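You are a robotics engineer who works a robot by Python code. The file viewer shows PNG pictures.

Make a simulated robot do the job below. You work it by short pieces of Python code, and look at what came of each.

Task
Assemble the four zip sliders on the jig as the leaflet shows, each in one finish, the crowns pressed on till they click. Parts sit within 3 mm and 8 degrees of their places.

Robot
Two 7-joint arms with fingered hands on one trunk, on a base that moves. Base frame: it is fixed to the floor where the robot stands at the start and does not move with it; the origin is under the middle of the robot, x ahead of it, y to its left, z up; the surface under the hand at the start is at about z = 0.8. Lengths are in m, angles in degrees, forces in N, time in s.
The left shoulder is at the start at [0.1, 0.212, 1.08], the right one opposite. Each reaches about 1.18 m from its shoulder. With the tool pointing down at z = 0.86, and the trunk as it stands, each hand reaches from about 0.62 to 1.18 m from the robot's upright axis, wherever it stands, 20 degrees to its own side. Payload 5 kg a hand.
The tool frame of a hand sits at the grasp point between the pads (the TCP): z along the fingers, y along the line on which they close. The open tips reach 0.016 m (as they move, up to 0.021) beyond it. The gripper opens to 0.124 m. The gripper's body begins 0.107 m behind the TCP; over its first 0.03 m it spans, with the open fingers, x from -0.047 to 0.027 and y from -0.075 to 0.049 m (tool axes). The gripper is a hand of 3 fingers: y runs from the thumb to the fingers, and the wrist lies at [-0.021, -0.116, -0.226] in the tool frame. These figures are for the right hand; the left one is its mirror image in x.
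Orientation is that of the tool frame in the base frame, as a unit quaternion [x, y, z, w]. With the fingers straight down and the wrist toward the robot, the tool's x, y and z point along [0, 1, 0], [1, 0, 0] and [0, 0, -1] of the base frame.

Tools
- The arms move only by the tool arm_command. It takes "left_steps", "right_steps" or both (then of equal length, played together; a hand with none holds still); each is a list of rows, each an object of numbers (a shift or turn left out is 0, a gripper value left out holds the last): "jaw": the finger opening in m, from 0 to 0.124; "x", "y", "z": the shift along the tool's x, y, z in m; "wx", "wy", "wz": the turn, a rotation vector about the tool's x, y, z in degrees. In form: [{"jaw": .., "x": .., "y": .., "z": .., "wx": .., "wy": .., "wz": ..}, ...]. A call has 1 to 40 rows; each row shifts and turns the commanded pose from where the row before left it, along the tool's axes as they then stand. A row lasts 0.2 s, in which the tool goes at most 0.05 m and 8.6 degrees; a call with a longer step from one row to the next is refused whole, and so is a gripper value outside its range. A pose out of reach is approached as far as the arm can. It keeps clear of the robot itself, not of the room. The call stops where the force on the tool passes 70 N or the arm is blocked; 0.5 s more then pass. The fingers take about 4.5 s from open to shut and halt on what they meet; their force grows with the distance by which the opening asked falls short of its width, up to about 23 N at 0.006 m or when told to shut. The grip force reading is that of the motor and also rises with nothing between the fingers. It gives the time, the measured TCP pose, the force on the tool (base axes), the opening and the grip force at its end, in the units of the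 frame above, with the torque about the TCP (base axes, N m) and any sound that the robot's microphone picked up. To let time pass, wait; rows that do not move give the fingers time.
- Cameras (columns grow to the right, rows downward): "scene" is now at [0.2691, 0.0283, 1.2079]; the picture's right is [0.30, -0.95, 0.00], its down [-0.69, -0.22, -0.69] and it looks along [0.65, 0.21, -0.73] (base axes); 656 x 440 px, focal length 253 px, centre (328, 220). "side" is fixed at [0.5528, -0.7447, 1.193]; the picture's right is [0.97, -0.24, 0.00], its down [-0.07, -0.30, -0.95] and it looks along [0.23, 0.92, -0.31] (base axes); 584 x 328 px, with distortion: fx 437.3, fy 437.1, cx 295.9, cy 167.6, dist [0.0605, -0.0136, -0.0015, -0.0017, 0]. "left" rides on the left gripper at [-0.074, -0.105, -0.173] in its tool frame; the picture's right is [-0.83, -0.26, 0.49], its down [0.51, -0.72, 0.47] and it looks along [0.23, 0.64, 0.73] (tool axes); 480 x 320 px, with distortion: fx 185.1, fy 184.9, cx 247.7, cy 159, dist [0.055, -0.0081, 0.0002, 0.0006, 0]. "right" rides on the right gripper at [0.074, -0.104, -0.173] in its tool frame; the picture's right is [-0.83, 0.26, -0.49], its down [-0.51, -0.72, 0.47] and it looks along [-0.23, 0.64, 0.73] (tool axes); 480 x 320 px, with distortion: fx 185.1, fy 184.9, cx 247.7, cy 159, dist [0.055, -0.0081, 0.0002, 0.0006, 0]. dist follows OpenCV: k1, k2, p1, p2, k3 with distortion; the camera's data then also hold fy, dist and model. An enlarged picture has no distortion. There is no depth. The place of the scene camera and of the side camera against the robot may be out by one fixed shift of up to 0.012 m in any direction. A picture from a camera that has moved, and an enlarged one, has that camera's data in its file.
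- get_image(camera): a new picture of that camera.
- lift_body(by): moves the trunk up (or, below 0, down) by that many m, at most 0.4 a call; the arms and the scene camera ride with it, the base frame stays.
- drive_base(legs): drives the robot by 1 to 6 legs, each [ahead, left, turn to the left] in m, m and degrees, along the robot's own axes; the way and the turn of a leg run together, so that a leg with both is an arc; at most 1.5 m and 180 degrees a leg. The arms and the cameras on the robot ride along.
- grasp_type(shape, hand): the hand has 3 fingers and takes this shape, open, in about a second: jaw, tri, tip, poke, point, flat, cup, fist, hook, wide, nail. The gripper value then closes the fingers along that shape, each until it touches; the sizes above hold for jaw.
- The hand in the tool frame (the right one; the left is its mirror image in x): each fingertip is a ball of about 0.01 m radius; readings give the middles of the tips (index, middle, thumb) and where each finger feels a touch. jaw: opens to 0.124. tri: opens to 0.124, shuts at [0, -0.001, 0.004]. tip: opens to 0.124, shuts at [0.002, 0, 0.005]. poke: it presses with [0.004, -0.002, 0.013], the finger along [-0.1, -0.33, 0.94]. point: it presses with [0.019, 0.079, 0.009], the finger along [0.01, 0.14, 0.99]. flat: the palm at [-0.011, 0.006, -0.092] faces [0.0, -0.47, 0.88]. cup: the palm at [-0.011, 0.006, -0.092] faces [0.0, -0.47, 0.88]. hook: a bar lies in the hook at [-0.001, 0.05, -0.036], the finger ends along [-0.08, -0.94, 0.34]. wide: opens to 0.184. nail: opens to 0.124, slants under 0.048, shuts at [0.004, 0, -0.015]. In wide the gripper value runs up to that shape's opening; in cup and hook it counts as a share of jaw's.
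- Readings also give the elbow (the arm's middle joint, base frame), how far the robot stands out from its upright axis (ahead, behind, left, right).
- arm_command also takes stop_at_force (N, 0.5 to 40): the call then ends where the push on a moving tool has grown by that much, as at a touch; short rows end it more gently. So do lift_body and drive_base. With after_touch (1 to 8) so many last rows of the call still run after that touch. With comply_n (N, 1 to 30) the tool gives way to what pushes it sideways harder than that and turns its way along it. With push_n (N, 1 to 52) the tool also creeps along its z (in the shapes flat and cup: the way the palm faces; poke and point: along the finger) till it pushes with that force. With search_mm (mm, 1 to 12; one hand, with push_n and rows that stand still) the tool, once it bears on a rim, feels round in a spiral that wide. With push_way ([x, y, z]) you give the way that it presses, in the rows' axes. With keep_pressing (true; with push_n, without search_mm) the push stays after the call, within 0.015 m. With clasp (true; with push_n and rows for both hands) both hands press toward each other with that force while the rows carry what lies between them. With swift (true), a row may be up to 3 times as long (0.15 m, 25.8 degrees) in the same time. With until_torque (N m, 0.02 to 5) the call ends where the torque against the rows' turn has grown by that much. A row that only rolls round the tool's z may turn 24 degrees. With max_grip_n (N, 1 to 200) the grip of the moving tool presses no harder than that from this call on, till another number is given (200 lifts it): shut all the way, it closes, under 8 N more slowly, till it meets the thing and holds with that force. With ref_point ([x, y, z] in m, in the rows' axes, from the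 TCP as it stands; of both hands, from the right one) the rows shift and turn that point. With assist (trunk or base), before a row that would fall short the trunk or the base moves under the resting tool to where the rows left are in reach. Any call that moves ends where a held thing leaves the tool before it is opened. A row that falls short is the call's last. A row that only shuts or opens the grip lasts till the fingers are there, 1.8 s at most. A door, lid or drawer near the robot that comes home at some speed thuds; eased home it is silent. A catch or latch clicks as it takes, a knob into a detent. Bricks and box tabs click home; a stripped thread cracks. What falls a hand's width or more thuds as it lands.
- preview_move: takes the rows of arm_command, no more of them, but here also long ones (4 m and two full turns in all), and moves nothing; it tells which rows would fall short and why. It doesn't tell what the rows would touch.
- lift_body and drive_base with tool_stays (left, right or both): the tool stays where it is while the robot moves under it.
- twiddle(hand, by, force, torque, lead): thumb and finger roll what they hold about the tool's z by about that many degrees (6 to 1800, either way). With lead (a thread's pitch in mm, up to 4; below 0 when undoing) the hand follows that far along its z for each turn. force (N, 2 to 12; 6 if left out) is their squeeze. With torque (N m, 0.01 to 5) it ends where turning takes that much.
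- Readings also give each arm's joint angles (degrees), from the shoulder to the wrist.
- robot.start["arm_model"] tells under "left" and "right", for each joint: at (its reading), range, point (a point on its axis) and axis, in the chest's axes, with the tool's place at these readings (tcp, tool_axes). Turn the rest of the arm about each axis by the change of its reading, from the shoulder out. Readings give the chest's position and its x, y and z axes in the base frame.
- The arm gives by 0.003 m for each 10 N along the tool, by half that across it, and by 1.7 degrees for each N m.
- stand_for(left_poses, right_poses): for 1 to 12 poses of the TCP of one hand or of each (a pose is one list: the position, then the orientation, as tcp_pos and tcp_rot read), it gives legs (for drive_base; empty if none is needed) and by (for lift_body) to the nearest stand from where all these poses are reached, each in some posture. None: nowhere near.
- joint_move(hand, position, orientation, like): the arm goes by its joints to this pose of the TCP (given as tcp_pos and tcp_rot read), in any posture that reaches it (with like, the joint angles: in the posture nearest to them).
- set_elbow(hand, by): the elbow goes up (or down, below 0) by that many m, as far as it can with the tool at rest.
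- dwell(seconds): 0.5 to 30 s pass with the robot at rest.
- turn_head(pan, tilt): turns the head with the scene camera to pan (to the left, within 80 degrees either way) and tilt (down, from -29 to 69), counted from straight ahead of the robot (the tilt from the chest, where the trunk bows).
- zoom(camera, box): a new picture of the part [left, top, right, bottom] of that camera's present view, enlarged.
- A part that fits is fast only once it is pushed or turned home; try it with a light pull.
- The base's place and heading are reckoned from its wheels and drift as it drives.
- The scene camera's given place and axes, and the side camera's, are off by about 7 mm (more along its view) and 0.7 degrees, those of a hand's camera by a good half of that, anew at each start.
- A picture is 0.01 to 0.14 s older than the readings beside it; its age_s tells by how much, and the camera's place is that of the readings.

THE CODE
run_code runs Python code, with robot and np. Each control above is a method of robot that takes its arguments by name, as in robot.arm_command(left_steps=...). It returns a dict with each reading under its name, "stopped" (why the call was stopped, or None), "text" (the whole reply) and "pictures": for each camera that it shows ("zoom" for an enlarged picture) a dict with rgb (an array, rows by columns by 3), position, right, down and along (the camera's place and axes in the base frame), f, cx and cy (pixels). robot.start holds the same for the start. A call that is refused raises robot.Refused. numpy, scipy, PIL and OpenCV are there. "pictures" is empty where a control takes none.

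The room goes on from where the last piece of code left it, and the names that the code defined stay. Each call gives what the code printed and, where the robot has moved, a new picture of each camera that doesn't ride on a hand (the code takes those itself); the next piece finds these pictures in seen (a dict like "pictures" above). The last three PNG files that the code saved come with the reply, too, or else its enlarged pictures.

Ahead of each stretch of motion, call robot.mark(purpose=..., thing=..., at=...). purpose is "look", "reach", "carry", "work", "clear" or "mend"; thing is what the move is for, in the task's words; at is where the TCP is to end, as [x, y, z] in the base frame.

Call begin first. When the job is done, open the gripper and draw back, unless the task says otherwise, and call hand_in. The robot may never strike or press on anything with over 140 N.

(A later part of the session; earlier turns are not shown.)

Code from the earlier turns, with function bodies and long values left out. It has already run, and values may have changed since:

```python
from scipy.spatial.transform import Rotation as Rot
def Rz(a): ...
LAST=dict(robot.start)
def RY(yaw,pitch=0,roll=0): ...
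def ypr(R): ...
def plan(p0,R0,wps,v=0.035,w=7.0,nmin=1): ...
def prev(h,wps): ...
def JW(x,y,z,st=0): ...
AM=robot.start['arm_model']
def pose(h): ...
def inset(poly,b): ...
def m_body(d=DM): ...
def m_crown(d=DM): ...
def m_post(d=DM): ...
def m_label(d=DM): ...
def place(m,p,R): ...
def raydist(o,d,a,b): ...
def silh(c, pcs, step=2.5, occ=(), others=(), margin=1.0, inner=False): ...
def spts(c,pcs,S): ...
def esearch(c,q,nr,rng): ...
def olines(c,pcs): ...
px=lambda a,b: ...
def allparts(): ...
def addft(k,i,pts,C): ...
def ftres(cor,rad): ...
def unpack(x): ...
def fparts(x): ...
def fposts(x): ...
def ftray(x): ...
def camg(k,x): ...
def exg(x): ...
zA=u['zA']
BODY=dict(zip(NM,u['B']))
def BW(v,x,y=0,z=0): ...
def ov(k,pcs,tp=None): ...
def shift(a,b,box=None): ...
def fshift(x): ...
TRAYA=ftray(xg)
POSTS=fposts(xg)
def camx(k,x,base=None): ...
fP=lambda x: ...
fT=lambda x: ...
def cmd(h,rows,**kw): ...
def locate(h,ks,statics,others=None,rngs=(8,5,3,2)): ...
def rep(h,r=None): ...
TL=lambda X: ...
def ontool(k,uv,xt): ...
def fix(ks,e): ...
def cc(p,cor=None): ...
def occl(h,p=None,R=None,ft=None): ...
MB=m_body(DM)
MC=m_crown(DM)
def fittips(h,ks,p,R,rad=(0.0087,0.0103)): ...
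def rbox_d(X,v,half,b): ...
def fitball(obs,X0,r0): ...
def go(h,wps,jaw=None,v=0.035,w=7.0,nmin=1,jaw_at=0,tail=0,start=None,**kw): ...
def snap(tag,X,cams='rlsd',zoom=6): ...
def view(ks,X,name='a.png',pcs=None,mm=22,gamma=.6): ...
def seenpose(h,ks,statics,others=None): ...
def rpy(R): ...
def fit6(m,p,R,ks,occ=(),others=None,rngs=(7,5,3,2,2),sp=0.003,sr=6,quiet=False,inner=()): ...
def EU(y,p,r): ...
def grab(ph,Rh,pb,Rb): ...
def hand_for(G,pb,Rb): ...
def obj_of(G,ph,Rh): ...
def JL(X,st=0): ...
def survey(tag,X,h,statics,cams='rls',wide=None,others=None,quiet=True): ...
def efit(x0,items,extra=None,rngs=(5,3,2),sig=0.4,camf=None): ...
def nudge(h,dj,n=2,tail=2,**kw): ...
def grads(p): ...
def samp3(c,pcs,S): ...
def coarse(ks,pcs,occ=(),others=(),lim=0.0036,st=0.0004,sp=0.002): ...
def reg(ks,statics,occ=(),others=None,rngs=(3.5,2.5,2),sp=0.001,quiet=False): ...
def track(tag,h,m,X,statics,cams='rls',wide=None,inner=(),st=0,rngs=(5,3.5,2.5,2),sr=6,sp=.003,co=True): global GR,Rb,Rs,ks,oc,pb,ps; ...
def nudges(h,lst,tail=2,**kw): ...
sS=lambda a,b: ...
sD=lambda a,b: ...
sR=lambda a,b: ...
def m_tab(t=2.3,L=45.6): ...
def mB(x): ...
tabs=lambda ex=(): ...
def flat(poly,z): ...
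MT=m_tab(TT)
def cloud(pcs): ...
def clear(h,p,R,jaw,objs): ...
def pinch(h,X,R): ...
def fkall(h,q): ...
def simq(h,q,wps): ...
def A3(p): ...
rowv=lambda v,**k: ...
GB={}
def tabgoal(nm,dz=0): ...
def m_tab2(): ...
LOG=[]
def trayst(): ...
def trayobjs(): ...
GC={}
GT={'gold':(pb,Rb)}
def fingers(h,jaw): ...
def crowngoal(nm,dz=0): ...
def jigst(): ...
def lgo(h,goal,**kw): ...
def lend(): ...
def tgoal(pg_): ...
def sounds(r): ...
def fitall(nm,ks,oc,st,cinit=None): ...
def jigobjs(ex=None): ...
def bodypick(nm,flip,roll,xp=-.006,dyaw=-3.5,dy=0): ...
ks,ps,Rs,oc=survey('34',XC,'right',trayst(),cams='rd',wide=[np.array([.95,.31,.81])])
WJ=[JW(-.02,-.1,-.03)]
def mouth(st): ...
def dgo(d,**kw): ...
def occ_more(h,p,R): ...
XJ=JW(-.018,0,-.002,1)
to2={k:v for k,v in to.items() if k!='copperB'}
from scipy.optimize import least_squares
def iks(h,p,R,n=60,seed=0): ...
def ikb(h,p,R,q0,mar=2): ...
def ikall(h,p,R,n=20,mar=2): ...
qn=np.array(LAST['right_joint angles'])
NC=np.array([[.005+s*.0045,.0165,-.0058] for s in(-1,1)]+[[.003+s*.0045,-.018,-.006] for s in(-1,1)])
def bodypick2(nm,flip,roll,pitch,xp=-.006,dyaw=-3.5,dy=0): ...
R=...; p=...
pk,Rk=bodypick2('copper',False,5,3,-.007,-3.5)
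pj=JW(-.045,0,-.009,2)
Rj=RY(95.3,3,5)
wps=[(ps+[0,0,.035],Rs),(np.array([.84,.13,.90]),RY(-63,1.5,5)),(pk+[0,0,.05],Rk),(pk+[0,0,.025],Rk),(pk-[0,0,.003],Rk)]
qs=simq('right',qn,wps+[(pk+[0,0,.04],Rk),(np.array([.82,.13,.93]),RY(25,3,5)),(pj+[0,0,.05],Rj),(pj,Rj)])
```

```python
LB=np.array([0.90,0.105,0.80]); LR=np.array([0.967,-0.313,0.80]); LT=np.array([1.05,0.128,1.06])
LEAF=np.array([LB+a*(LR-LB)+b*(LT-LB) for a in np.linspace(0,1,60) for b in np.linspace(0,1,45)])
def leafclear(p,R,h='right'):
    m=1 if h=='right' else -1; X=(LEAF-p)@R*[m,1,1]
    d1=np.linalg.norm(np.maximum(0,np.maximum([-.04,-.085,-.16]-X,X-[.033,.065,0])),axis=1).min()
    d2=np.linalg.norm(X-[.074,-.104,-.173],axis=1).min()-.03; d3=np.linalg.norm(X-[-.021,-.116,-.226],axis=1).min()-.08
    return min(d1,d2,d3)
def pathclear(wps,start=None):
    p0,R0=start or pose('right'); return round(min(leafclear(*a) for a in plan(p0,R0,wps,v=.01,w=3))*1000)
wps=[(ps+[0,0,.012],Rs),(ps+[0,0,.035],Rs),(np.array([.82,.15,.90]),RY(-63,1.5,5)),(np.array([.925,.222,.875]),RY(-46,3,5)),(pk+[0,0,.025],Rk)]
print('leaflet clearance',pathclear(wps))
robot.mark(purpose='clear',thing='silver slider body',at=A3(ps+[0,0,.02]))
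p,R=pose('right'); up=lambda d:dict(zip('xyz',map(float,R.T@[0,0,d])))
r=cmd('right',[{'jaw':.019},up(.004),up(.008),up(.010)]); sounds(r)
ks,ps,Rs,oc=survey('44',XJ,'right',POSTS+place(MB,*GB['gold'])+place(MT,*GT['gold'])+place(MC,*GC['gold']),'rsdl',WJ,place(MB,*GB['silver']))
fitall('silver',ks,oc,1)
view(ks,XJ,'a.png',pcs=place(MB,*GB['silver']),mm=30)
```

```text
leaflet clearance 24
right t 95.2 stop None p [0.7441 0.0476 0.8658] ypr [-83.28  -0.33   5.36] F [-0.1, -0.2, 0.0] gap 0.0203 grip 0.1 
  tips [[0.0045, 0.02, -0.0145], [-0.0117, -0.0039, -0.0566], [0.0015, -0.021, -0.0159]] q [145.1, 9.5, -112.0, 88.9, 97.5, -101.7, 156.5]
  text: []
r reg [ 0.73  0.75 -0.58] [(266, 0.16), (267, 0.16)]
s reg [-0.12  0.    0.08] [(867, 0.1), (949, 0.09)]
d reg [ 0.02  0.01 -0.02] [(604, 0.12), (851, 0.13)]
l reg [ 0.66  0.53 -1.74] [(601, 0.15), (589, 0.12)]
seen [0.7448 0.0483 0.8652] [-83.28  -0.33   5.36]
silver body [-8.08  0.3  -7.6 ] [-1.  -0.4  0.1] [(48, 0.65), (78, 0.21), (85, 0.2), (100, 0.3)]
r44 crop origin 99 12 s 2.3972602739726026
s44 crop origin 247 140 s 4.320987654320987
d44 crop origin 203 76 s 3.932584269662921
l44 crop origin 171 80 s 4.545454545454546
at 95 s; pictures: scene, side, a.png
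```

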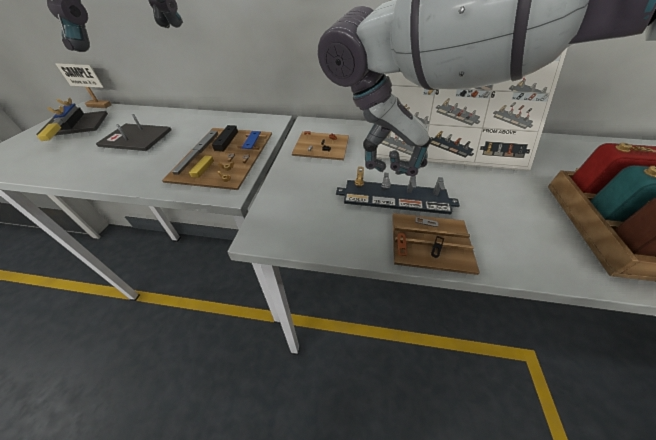

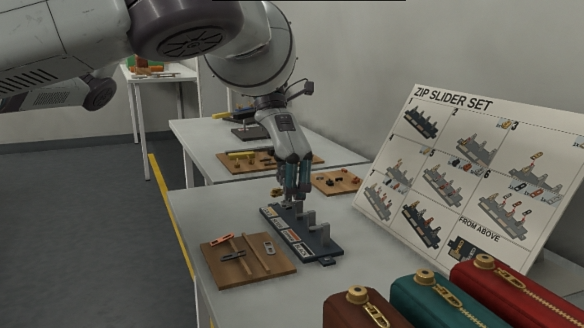

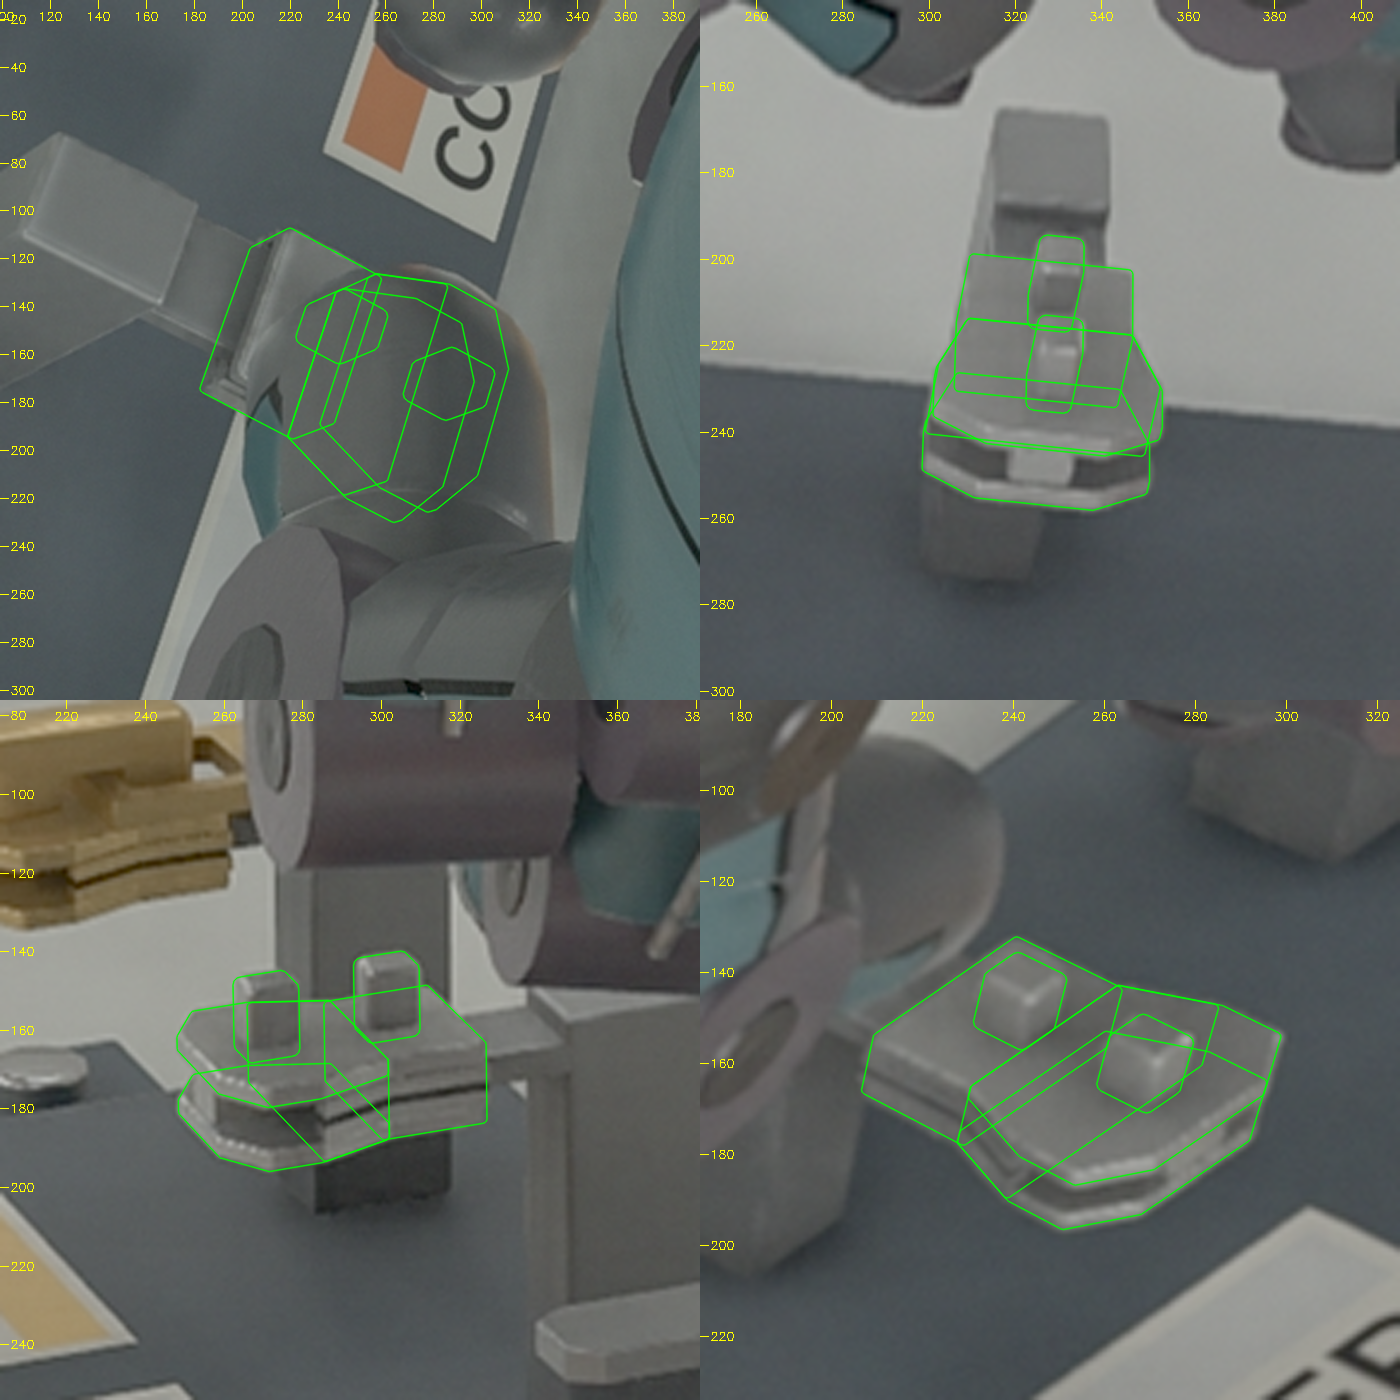

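```python
robot.mark(purpose='reach',thing='copper slider body',at=A3(pk))
wps=[(ps+[0.008,0.008,.02],Rs),(np.array([.82,.15,.90]),RY(-63,1.5,5)),(np.array([.925,.222,.875]),RY(-46,3,5)),(pk+[0,0,.025],Rk)]
r=lgo('right',wps,v=.035,w=7,tail=1); sounds(r)
XT=BW(BODY['copper'],-.01,0,.004)
ks,ps,Rs,oc=survey('45',XT,'right',trayst()+TRAYA,'rls',[np.array([.91,.25,.81])]); lend()
view(ks,XT,'a.png',pcs=trayst(),mm=50)
```

```text
right t 98.0 stop None p [0.959  0.2271 0.8321] ypr [-42.98   3.14   4.7 ] F [-0.6, -0.2, 0.5] gap 0.0201 grip 0.1 
  tips [[0.0045, 0.02, -0.0145], [-0.0117, -0.0039, -0.0566], [0.0026, -0.0198, -0.0168]] q [126.4, -17.0, -94.2, 31.6, 61.3, -86.5, 94.3]
  text: []
r reg [-0.16  0.31 -0.53] [(143, 0.07), (69, 0.08)]
l reg [ 0.71  0.35 -0.98] [(235, 0.08), (328, 0.09)]
s reg [-1.11 -1.    1.03] [(350, 0.17), (350, 0.13)]
seen [0.9588 0.2274 0.8315] [-42.98   3.14   4.7 ]
move err [-1.85 -1.32  1.78] [-0.15 -0.28 -0.16] dq [-18.7 -26.5  17.8 -57.3 -36.2  15.2 -62.2]
r45 crop origin 78 0 s 2.1875
l45 crop origin 156 75 s 4.117647058823529
s45 crop origin 228 121 s 3.5714285714285716
at 98 s; pictures: scene, side, a.png
```

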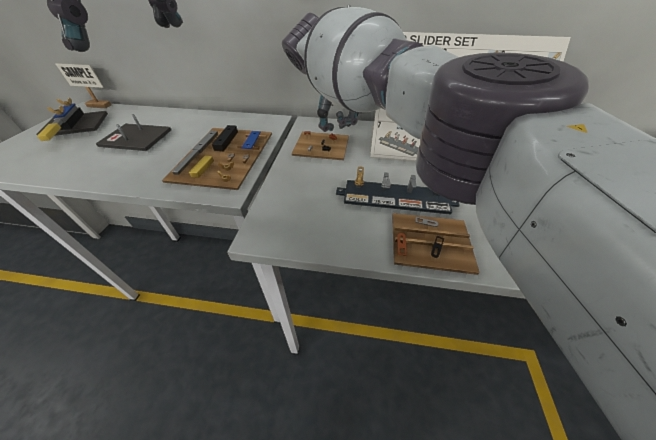

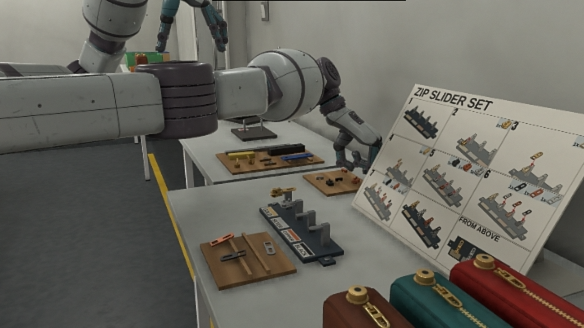

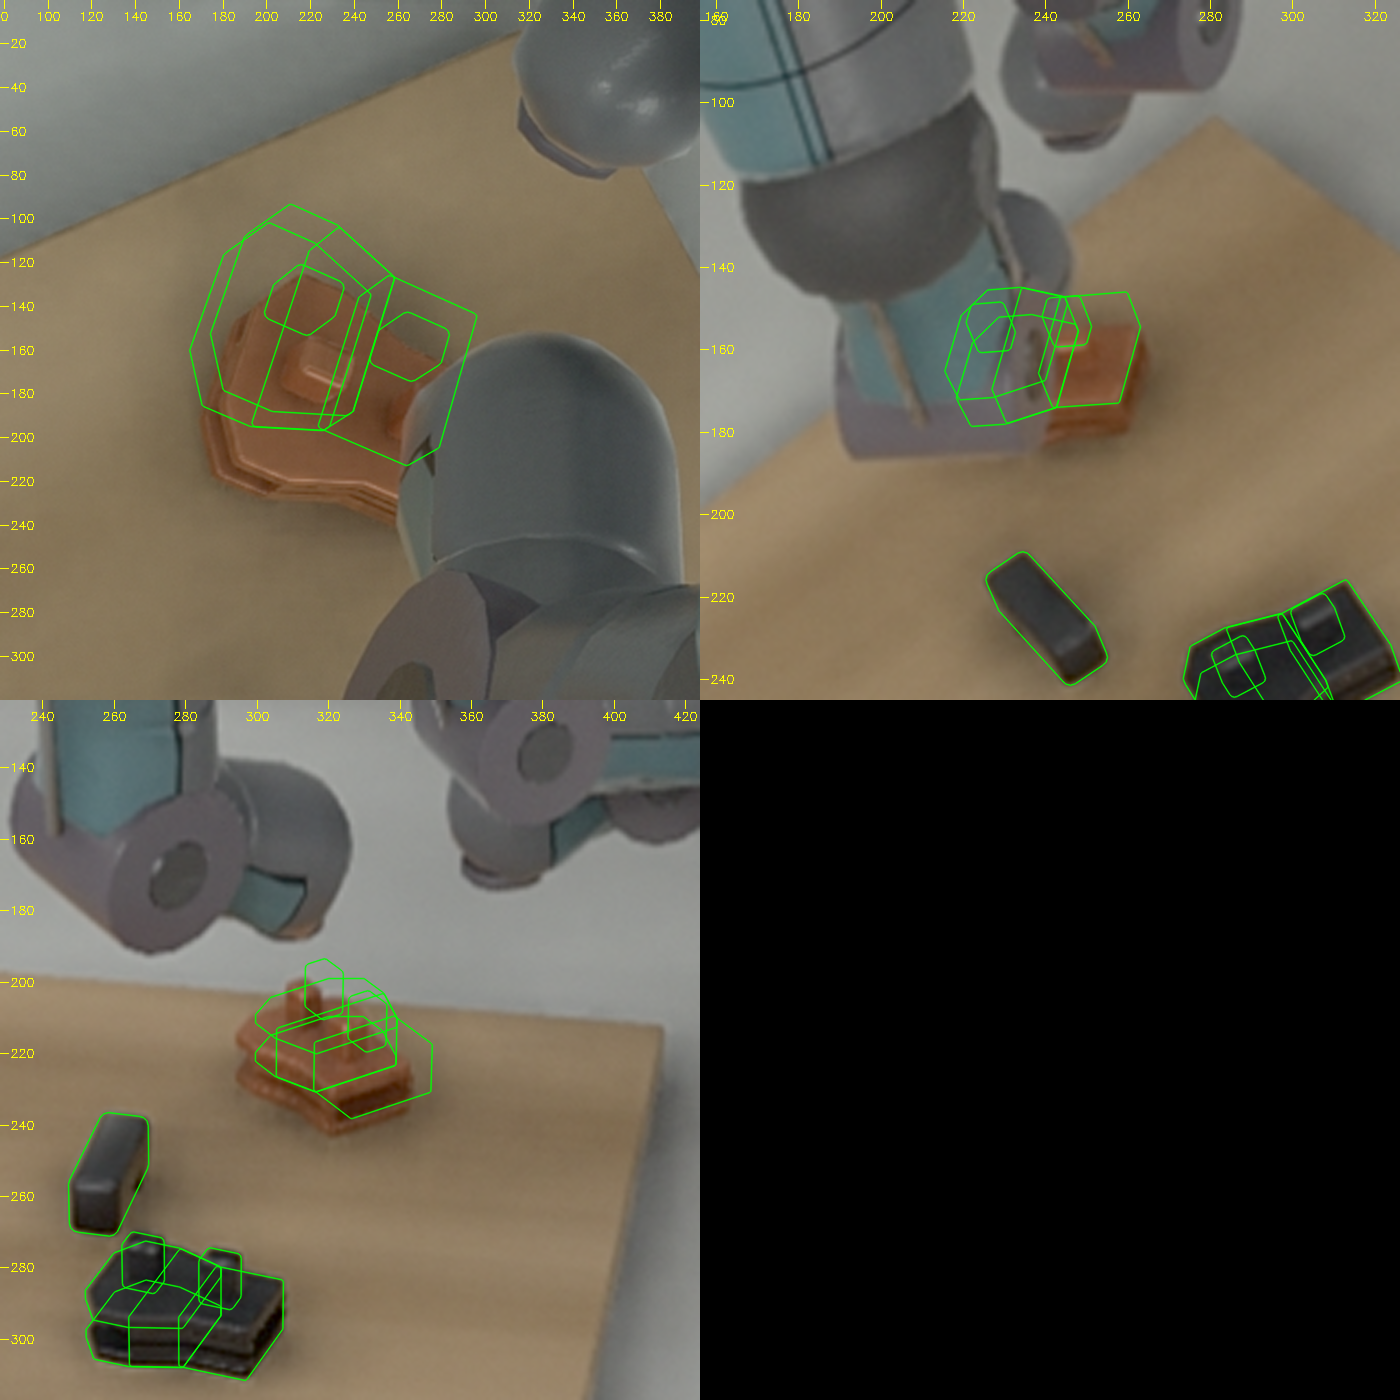

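```python
GB['copper']=None
ks,ps,Rs,oc=survey('46',XT,'right',trayst()+TRAYA,'rls',[np.array([.91,.25,.81]),np.array([.96,.30,.81])])
v=BODY['copper']; p0=np.r_[v[:2],zA]+[-.006,.004,0]
p0=p0+coarse(ks,place(MB,p0,Rz(v[2])),oc)
pb,Rb=fit6(MB,p0,Rz(v[2]),ks,oc,inner=(4,5),rngs=(5,3.5,2.5,2),sr=2,sp=.003)
print(pb,rpy(Rb))
view(ks,XT,'a.png',pcs=place(MB,pb,Rb)+trayst(),mm=35)
```

```text
r reg [-0.17  0.45 -0.46] [(143, 0.14), (68, 0.11), (219, 0.07)]
l reg [ 0.75  0.34 -1.  ] [(235, 0.09), (328, 0.08), (268, 0.09)]
s reg [-1.11 -1.01  1.02] [(354, 0.18), (353, 0.14), (354, 0.16)]
seen [0.9588 0.2276 0.8316] [-42.98   3.14   4.7 ]
fit [0.952  0.2279 0.8091] ypr [-129.6    0.4   -1.5] sd [0.02 0.02 0.04] [0.2 0.2 0.1] [('r46', 118, 0.13), ('l46', 27, 0.27), ('s46', 53, 0.38), ('r46', 28, 0.64), ('l46', 6, 0.76), ('s46', 25, 0.63)]
[0.952  0.2279 0.8091] [-129.6027    0.4101   -1.534 ]
r46 crop origin 79 0 s 2.1875
l46 crop origin 182 101 s 5.932203389830509
s46 crop origin 258 151 s 5.147058823529412
at 98 s; pictures: a.png
```

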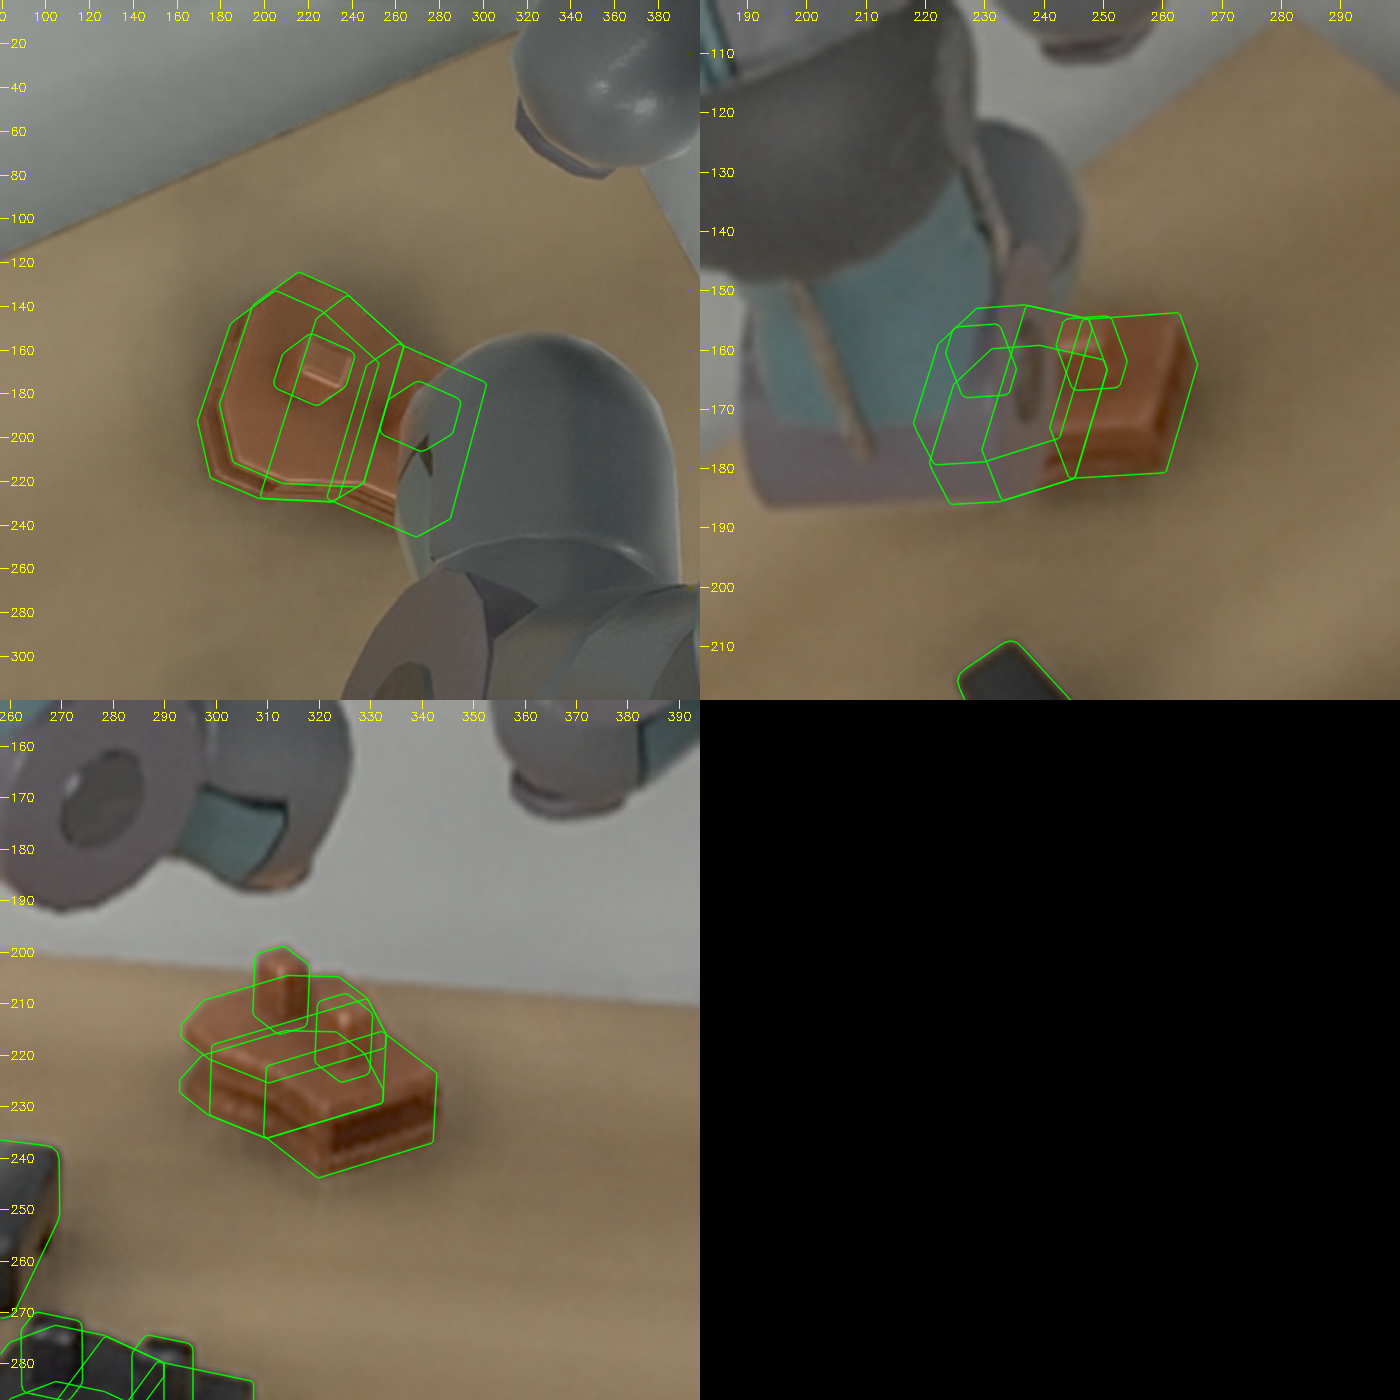

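```python
BODY['copper']=np.array([0.9520,0.2279,-129.6])
to2=trayobjs()
for roll in (4,5,6,7):
  for xp,dyaw in ((-.007,-3.5),(-.007,-8),(-.008,-8),(-.008,-12)):
        p,R=bodypick2('copper',False,roll,3,xp,dyaw); 
        res=[round(ikb('right',p,R,np.array([123,-20,-90,24,55,-88,93.]),m)[1],1) for m in (2,3,4)]
        print(roll,xp,dyaw,[float(a) for a in res],{k:float(v) for k,v in clear('right',p,R,.019,to2).items()},{k:float(v) for k,v in clear('right',p,R,.009,to2).items()})
F=fingers('right',.019)
caps=[(np.array([ps+Rs@a,ps+Rs@b]),r_) for a,b,r_ in F.values()]
view(['s46','l46'],ps+Rs@[0,-.02,-.015],'a.png',pcs=caps,mm=45)
```

```text
4 -0.007 -3.5 [0.0, 0.0, 0.0] {'blackC:t1': -1.3, 'blackC:t2': 1.6} {'blackC:t1': 0.2, 'blackC:t2': 1.3}
4 -0.007 -8 [0.0, 0.0, 0.0] {'blackC:t1': -1.3, 'blackC:t2': 2.1} {'blackC:t1': 0.1, 'blackC:t2': 1.2}
4 -0.008 -8 [0.0, 0.0, 0.6] {'blackC:t1': -1.1, 'blackC:t2': 2.3} {'blackC:t1': 0.2, 'blackC:t2': 1.2}
4 -0.008 -12 [2.0, 3.9, 6.0] {'blackC:t1': -0.5, 'blackC:t2': 3.0} {'blackC:t1': 0.7, 'blackC:t2': 1.5}
5 -0.007 -3.5 [0.0, 0.0, 0.0] {'blackC:t1': -0.5, 'blackC:t2': 2.7} {'blackC:t1': 1.1, 'blackC:t2': 2.3}
5 -0.007 -8 [0.0, 0.0, 0.0] {'blackC:t1': -0.5, 'blackC:t2': 3.0} {'blackC:t1': 1.0, 'blackC:t2': 2.2}
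5 -0.008 -8 [0.0, 0.0, 0.4] {'blackC:t1': -0.3, 'blackC:t2': 3.2} {'blackC:t1': 1.0, 'blackC:t2': 2.2}
5 -0.008 -12 [1.7, 3.6, 5.6] {'blackC:t1': 0.2, 'blackC:t2': 3.9} {'blackC:t1': 1.5, 'blackC:t2': 2.4}
6 -0.007 -3.5 [0.0, 0.0, 0.0] {'blackC:t1': 0.4, 'blackC:t2': 3.7} {'blackC:t1': 1.9, 'blackC:t2': 3.2}
6 -0.007 -8 [0.0, 0.0, 0.0] {'blackC:t1': 0.3, 'blackC:t2': 4.0} {'blackC:t1': 1.8, 'blackC:t2': 3.1}
6 -0.008 -8 [0.0, 0.0, 0.3] {'blackC:t1': 0.5, 'blackC:t2': 4.2} {'blackC:t1': 1.9, 'blackC:t2': 3.1}
6 -0.008 -12 [1.5, 3.3, 5.3] {'blackC:t1': 1.0, 'blackC:t2': 4.8} {'blackC:t1': 2.2, 'blackC:t2': 3.3}
7 -0.007 -3.5 [0.0, 0.0, 0.0] {'blackC:t1': 1.2, 'blackC:t2': 4.7} {'blackC:t1': 2.7, 'blackC:t2': 4.2}
7 -0.007 -8 [0.0, 0.0, 0.0] {'blackC:t1': 1.2, 'blackC:t2': 5.0} {'blackC:t1': 2.6, 'blackC:t2': 4.1}
7 -0.008 -8 [0.0, 0.0, 0.2] {'blackC:t1': 1.3} {'blackC:t1': 2.7, 'blackC:t2': 4.1}
7 -0.008 -12 [1.3, 3.0, 5.0] {'blackC:t1': 1.7} {'blackC:t1': 3.0, 'blackC:t2': 4.2}
s46 crop origin 213 78 s 3.8043478260869565
l46 crop origin 151 64 s 4.320987654320987
at 98 s; pictures: a.png
```

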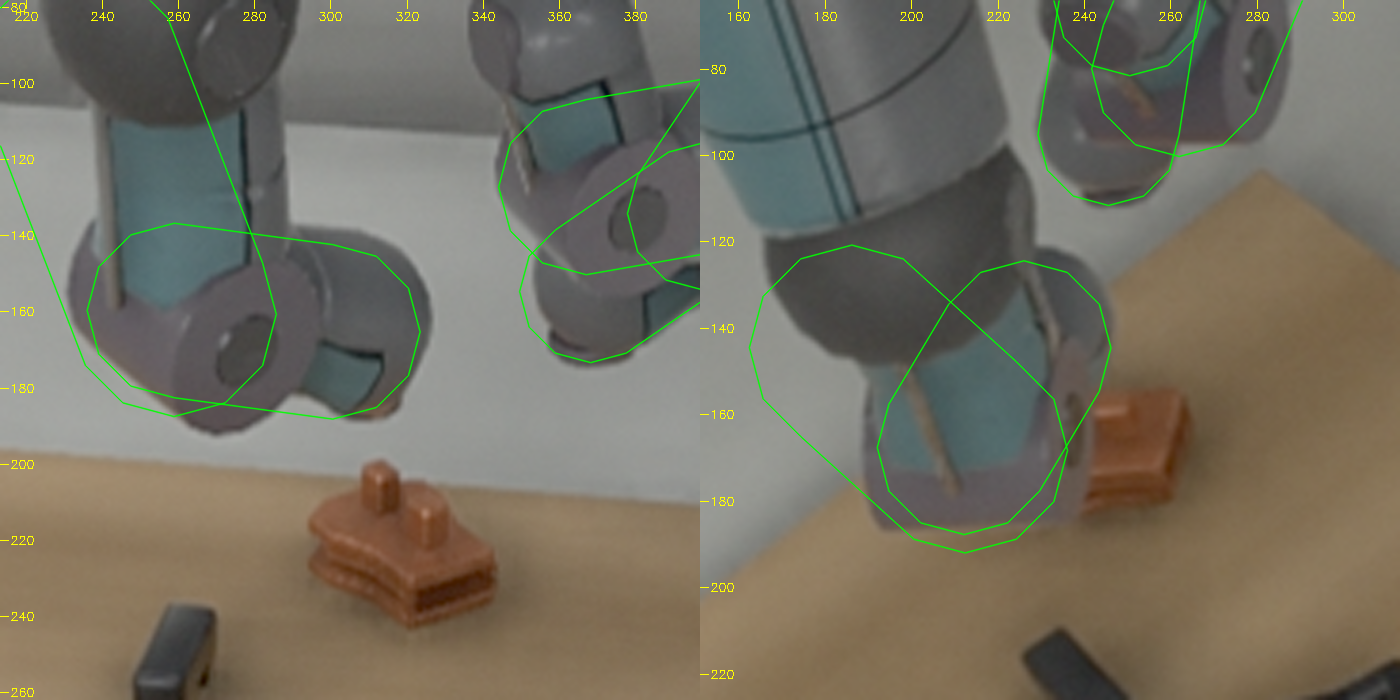

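```python
pk,Rk=bodypick2('copper',False,6.5,2.5,-.007,-3.5)
robot.mark(purpose='reach',thing='copper slider body',at=A3(pk))
r=lgo('right',[(pk+[0,0,.016],Rk),(pk+[0,0,.0015],Rk)],v=.008,tail=1,stop_at_force=4); sounds(r)
CB=place(MB,np.r_[BODY['copper'][:2],zA],Rz(BODY['copper'][2]))
WT=[np.array([.91,.25,.81]),np.array([.96,.30,.81])]
ks,ps,Rs,oc=survey('47',XT,'right',trayst()+TRAYA,'rls',WT,CB); lend()
print('pinch in body',(Rz(BODY['copper'][2]).T@(ps+Rs@[.0042,-.0008,-.009]-np.r_[BODY['copper'][:2],zA])*1000).round(1), clear('right',ps,Rs,.019,to2))
view(ks,XT+[-.015,.01,0],'a.png',pcs=CB+trayst(),mm=40)
```

```text
right t 99.5 stop None p [0.9519 0.2322 0.8072] ypr [-42.87   2.66   6.74] F [-0.2, 0.2, -0.5] gap 0.0201 grip 0.0 
  tips [[0.0045, 0.02, -0.0145], [-0.0117, -0.0039, -0.0566], [0.0026, -0.0198, -0.0168]] q [124.5, -17.2, -93.4, 30.7, 61.2, -85.6, 93.8]
  text: []
r reg [ 1.87 -0.84 -1.85] [(104, 0.07), (33, 0.08), (231, 0.06)]
l reg [ 0.72  0.42 -0.98] [(206, 0.09), (299, 0.1), (240, 0.09)]
s reg [-1.24 -1.05  1.04] [(290, 0.16), (293, 0.13), (292, 0.13)]
seen [0.9538 0.2314 0.8053] [-42.87   2.66   6.74]
move err [ 0.17  0.69 -1.39] [ 0.28  0.04 -0.07] dq [-1.9 -0.2  0.8 -0.9 -0.1  0.9 -0.5]
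pinch in body [-7.6 -0.4  5.4] {'blackC:t1': np.float64(0.8), 'blackC:t2': np.float64(4.6)}
r47 crop origin 67 0 s 2.1875
l47 crop origin 170 116 s 5.147058823529412
s47 crop origin 220 151 s 4.430379746835443
at 100 s; pictures: scene, side, a.png
```

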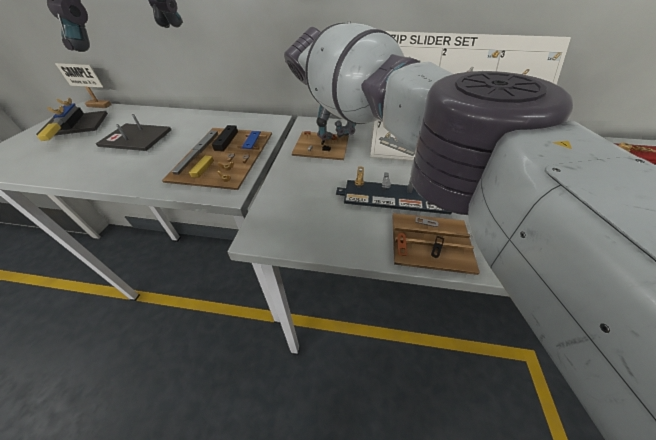

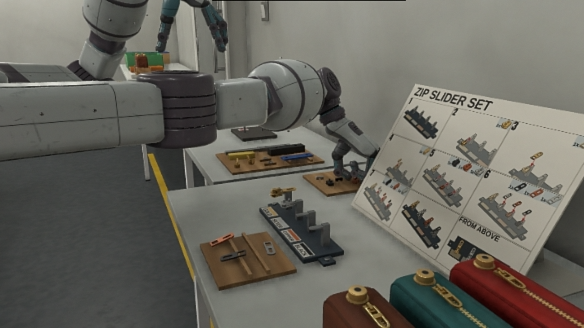

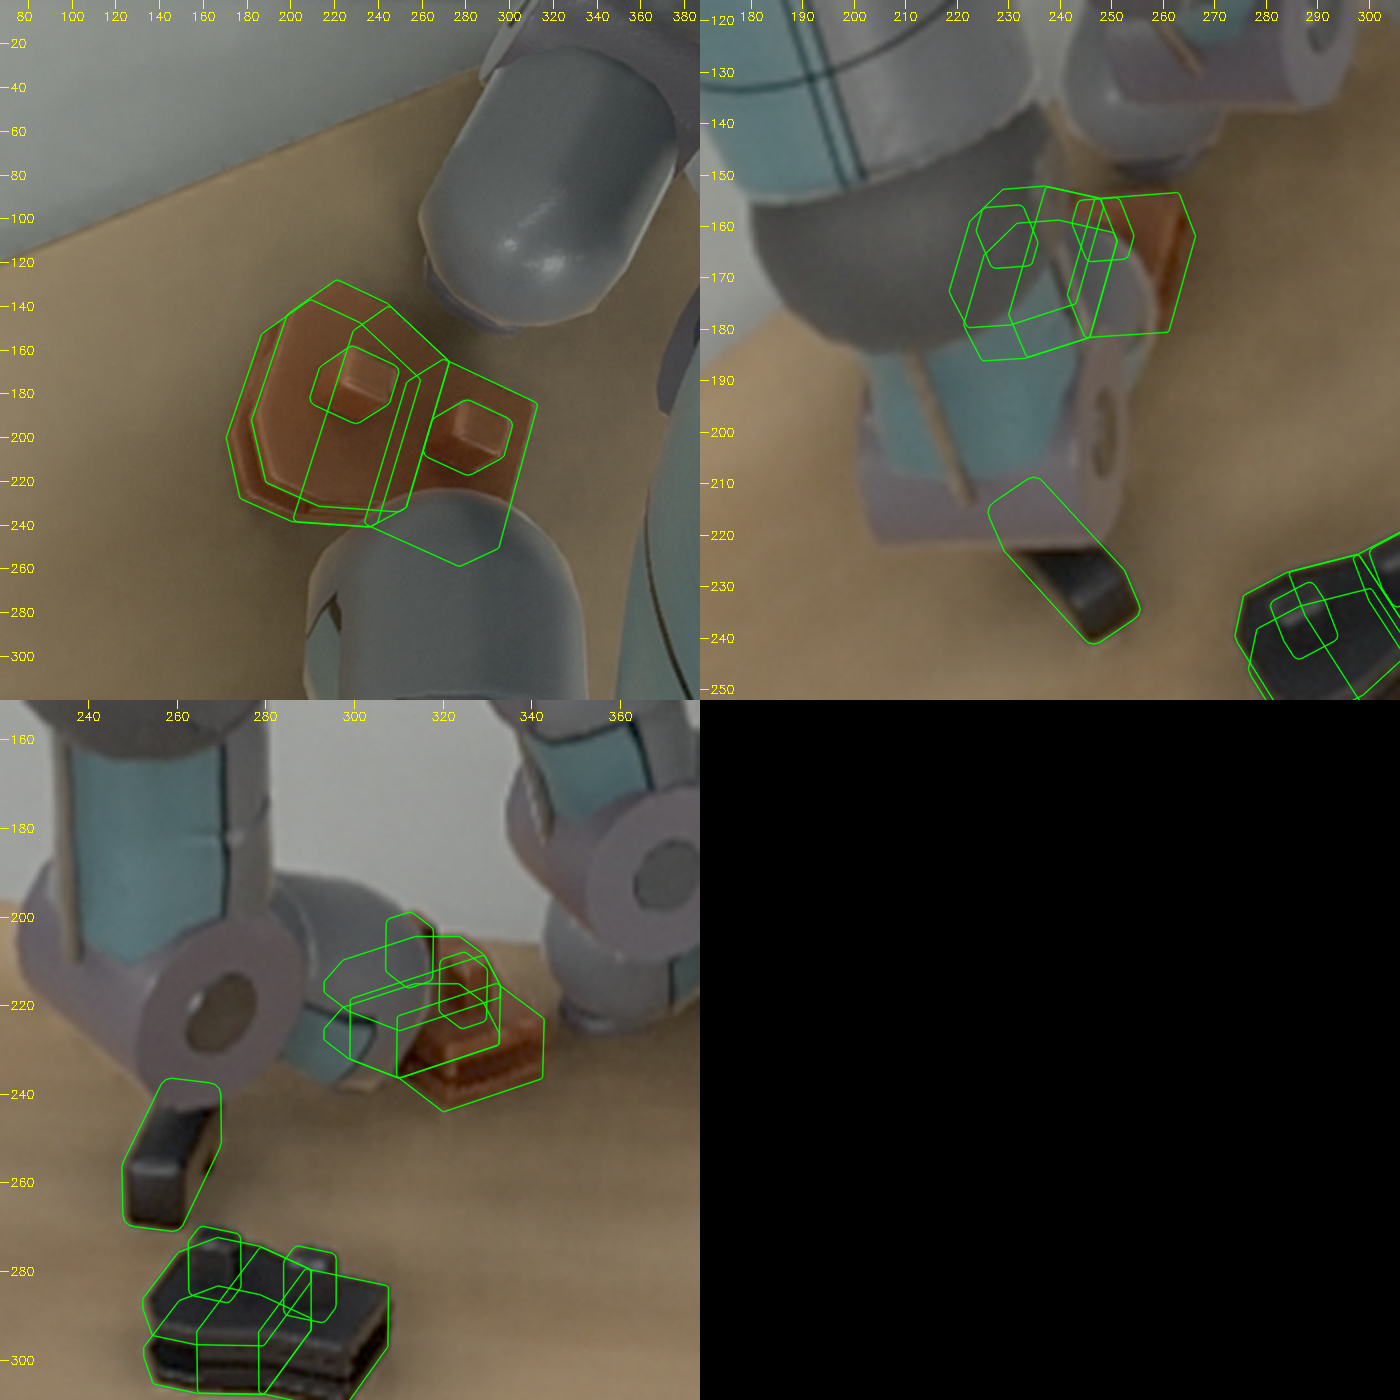

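```python
p,R=pose('right'); up=lambda d:dict(zip('xyz',map(float,pose('right')[1].T@[0,0,d])))
r=cmd('right',[{'jaw':0.0,**up(-.0002)},up(-.0003),up(-.0003)]+[{'x':0.0}]*4,max_grip_n=6); sounds(r)
GR=grab(ps,Rs,np.r_[BODY['copper'][:2],zA],Rz(BODY['copper'][2]))
track('48','right',MB,XT,trayst()+TRAYA,cams='rls',wide=WT,inner=(4,5))
print(GR[0]*1000)
view(ks,XT,'a.png',pcs=place(MB,pb,Rb)+trayst(),mm=35)
```

```text
right t 101.7 stop None p [0.9524 0.2323 0.8068] ypr [-42.83   2.71   6.72] F [-0.7, -0.5, 2.9] gap 0.0097 grip 5.5 
  tips [[0.0065, 0.0132, -0.0147], [-0.0116, -0.003, -0.0718], [0.0026, -0.017, -0.017]] q [124.4, -17.4, -93.4, 30.3, 61.2, -85.4, 93.6]
  extra {'right_mean force': [-0.41, -0.35, 2.99], 'right_touch': [[0.0083, 0.0074, -0.009], None, [0.009, -0.0105, -0.0073]]}
  text: []
r reg [ 1.76 -0.91 -1.69] [(99, 0.08), (36, 0.08), (231, 0.06)]
l reg [ 0.66  0.39 -0.91] [(213, 0.1), (307, 0.1), (246, 0.09)]
s reg [-1.37 -1.15  1.15] [(288, 0.13), (288, 0.12), (290, 0.11)]
seen [0.9542 0.2314 0.8051] [-42.83   2.71   6.72]
fit [0.9524 0.2293 0.8091] ypr [-133.2   -0.2    0.6] sd [0.01 0.03 0.06] [0.2 0.2 0.1] [('r48', 86, 0.15), ('l48', 7, 0.24), ('s48', 22, 0.49), ('r48', 47, 0.4), ('s48', 6, 1.31)]
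pred [220.52  84.71 -44.7 ] [-138.3    0.1    0. ] fit [220.72  86.05 -44.55] [-142.    -0.2    0.6]
[-2.5784 -0.3233 -4.0666]
r48 crop origin 81 0 s 2.1875
l48 crop origin 183 101 s 5.932203389830509
s48 crop origin 259 151 s 5.147058823529412
at 102 s; pictures: scene, side, a.png
```

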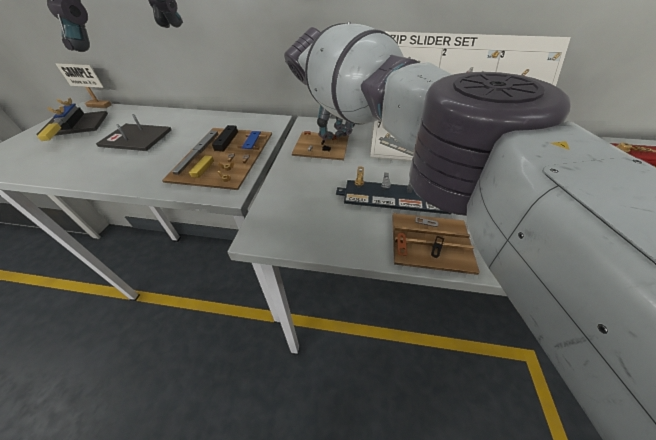

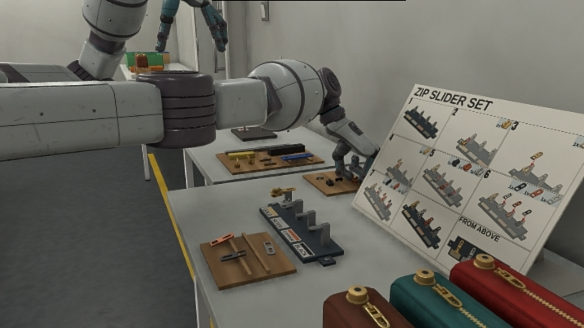

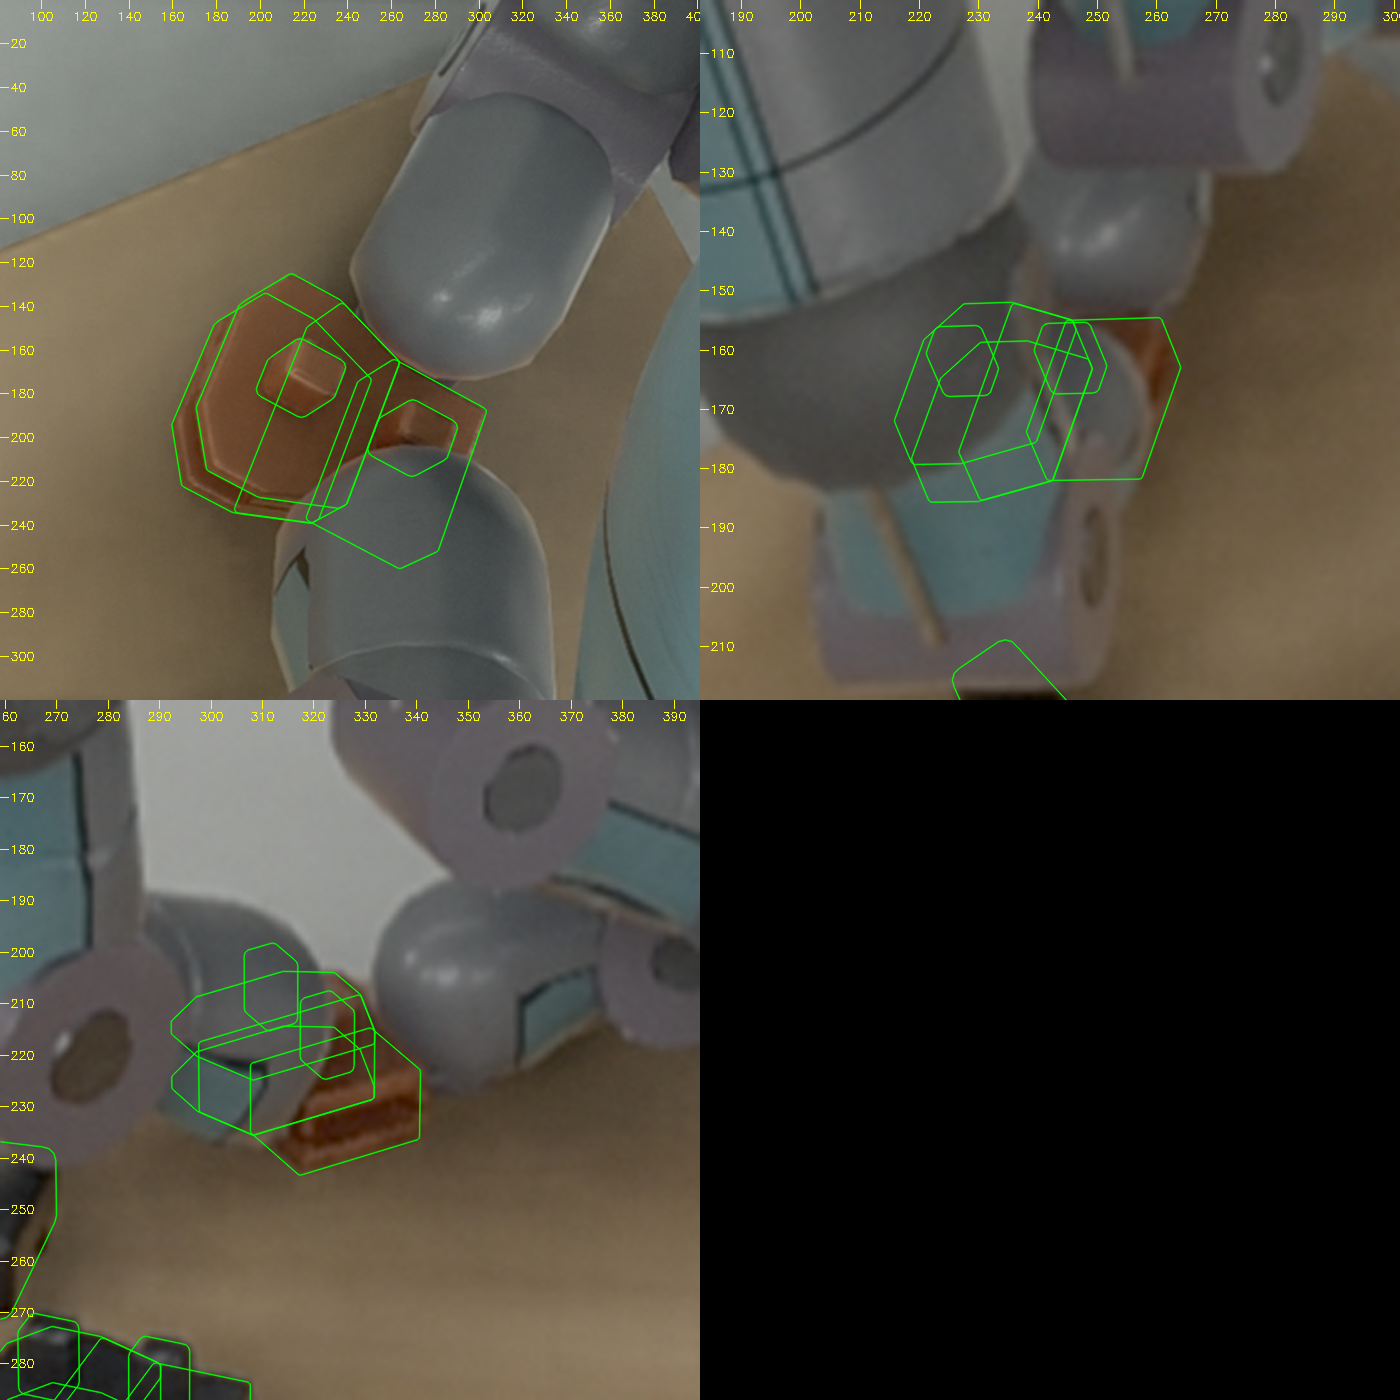

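```python
robot.mark(purpose='carry',thing='copper slider body',at=A3(JW(-.033,0,-.010,2)))
r=cmd('right',[up(.003),up(.006),up(.008),up(.008)]); sounds(r)
track('49','right',MB,XT+[0,0,.022],trayst()+TRAYA,cams='rls',wide=WT,inner=(4,5))
print(GR[0]*1000,rpy(Rb))
view(ks,pb+Rb@[-.01,0,.004],'a.png',pcs=place(MB,pb,Rb)+trayst(),mm=35)
```

```text
right t 103.0 stop None p [0.9549 0.2322 0.8292] ypr [-42.85   2.72   6.74] F [1.0, -0.3, -0.2] gap 0.0097 grip 6.1 
  tips [[0.0063, 0.0142, -0.0154], [-0.0123, -0.0019, -0.0713], [0.0033, -0.016, -0.0167]] q [125.8, -17.5, -92.2, 30.2, 61.2, -86.8, 92.8]
  extra {'right_touch': [[0.0055, 0.0065, -0.0079], None, [0.0078, -0.0092, -0.0063]]}
  text: []
r reg [-0.09 -0.05 -0.62] [(111, 0.1), (69, 0.07), (225, 0.08)]
l reg [ 0.85  0.34 -1.06] [(204, 0.13), (327, 0.09), (267, 0.1)]
s reg [-0.93 -0.95  0.8 ] [(355, 0.19), (355, 0.15), (355, 0.17)]
seen [0.9548 0.2321 0.8286] [-42.85   2.72   6.74]
fit [0.9528 0.2307 0.8317] ypr [-134.2   -0.3   -7.2] sd [0.01 0.03 0.06] [0.3 0.2 0.1] [('r49', 91, 0.14), ('l49', 8, 0.42), ('s49', 20, 0.25), ('r49', 52, 0.64), ('s49', 4, 0.97)]
pred [221.39  86.67 -21.12] [-142.    -0.2    0.6] fit [221.25  87.39 -21.94] [-143.    -0.3   -7.2]
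[-2.282  -0.8648 -3.1706] [-134.2036   -0.2538   -7.2149]
r49 crop origin 76 0 s 2.1875
l49 crop origin 181 105 s 5.737704918032787
s49 crop origin 248 152 s 5.0
at 103 s; pictures: scene, side, a.png
```

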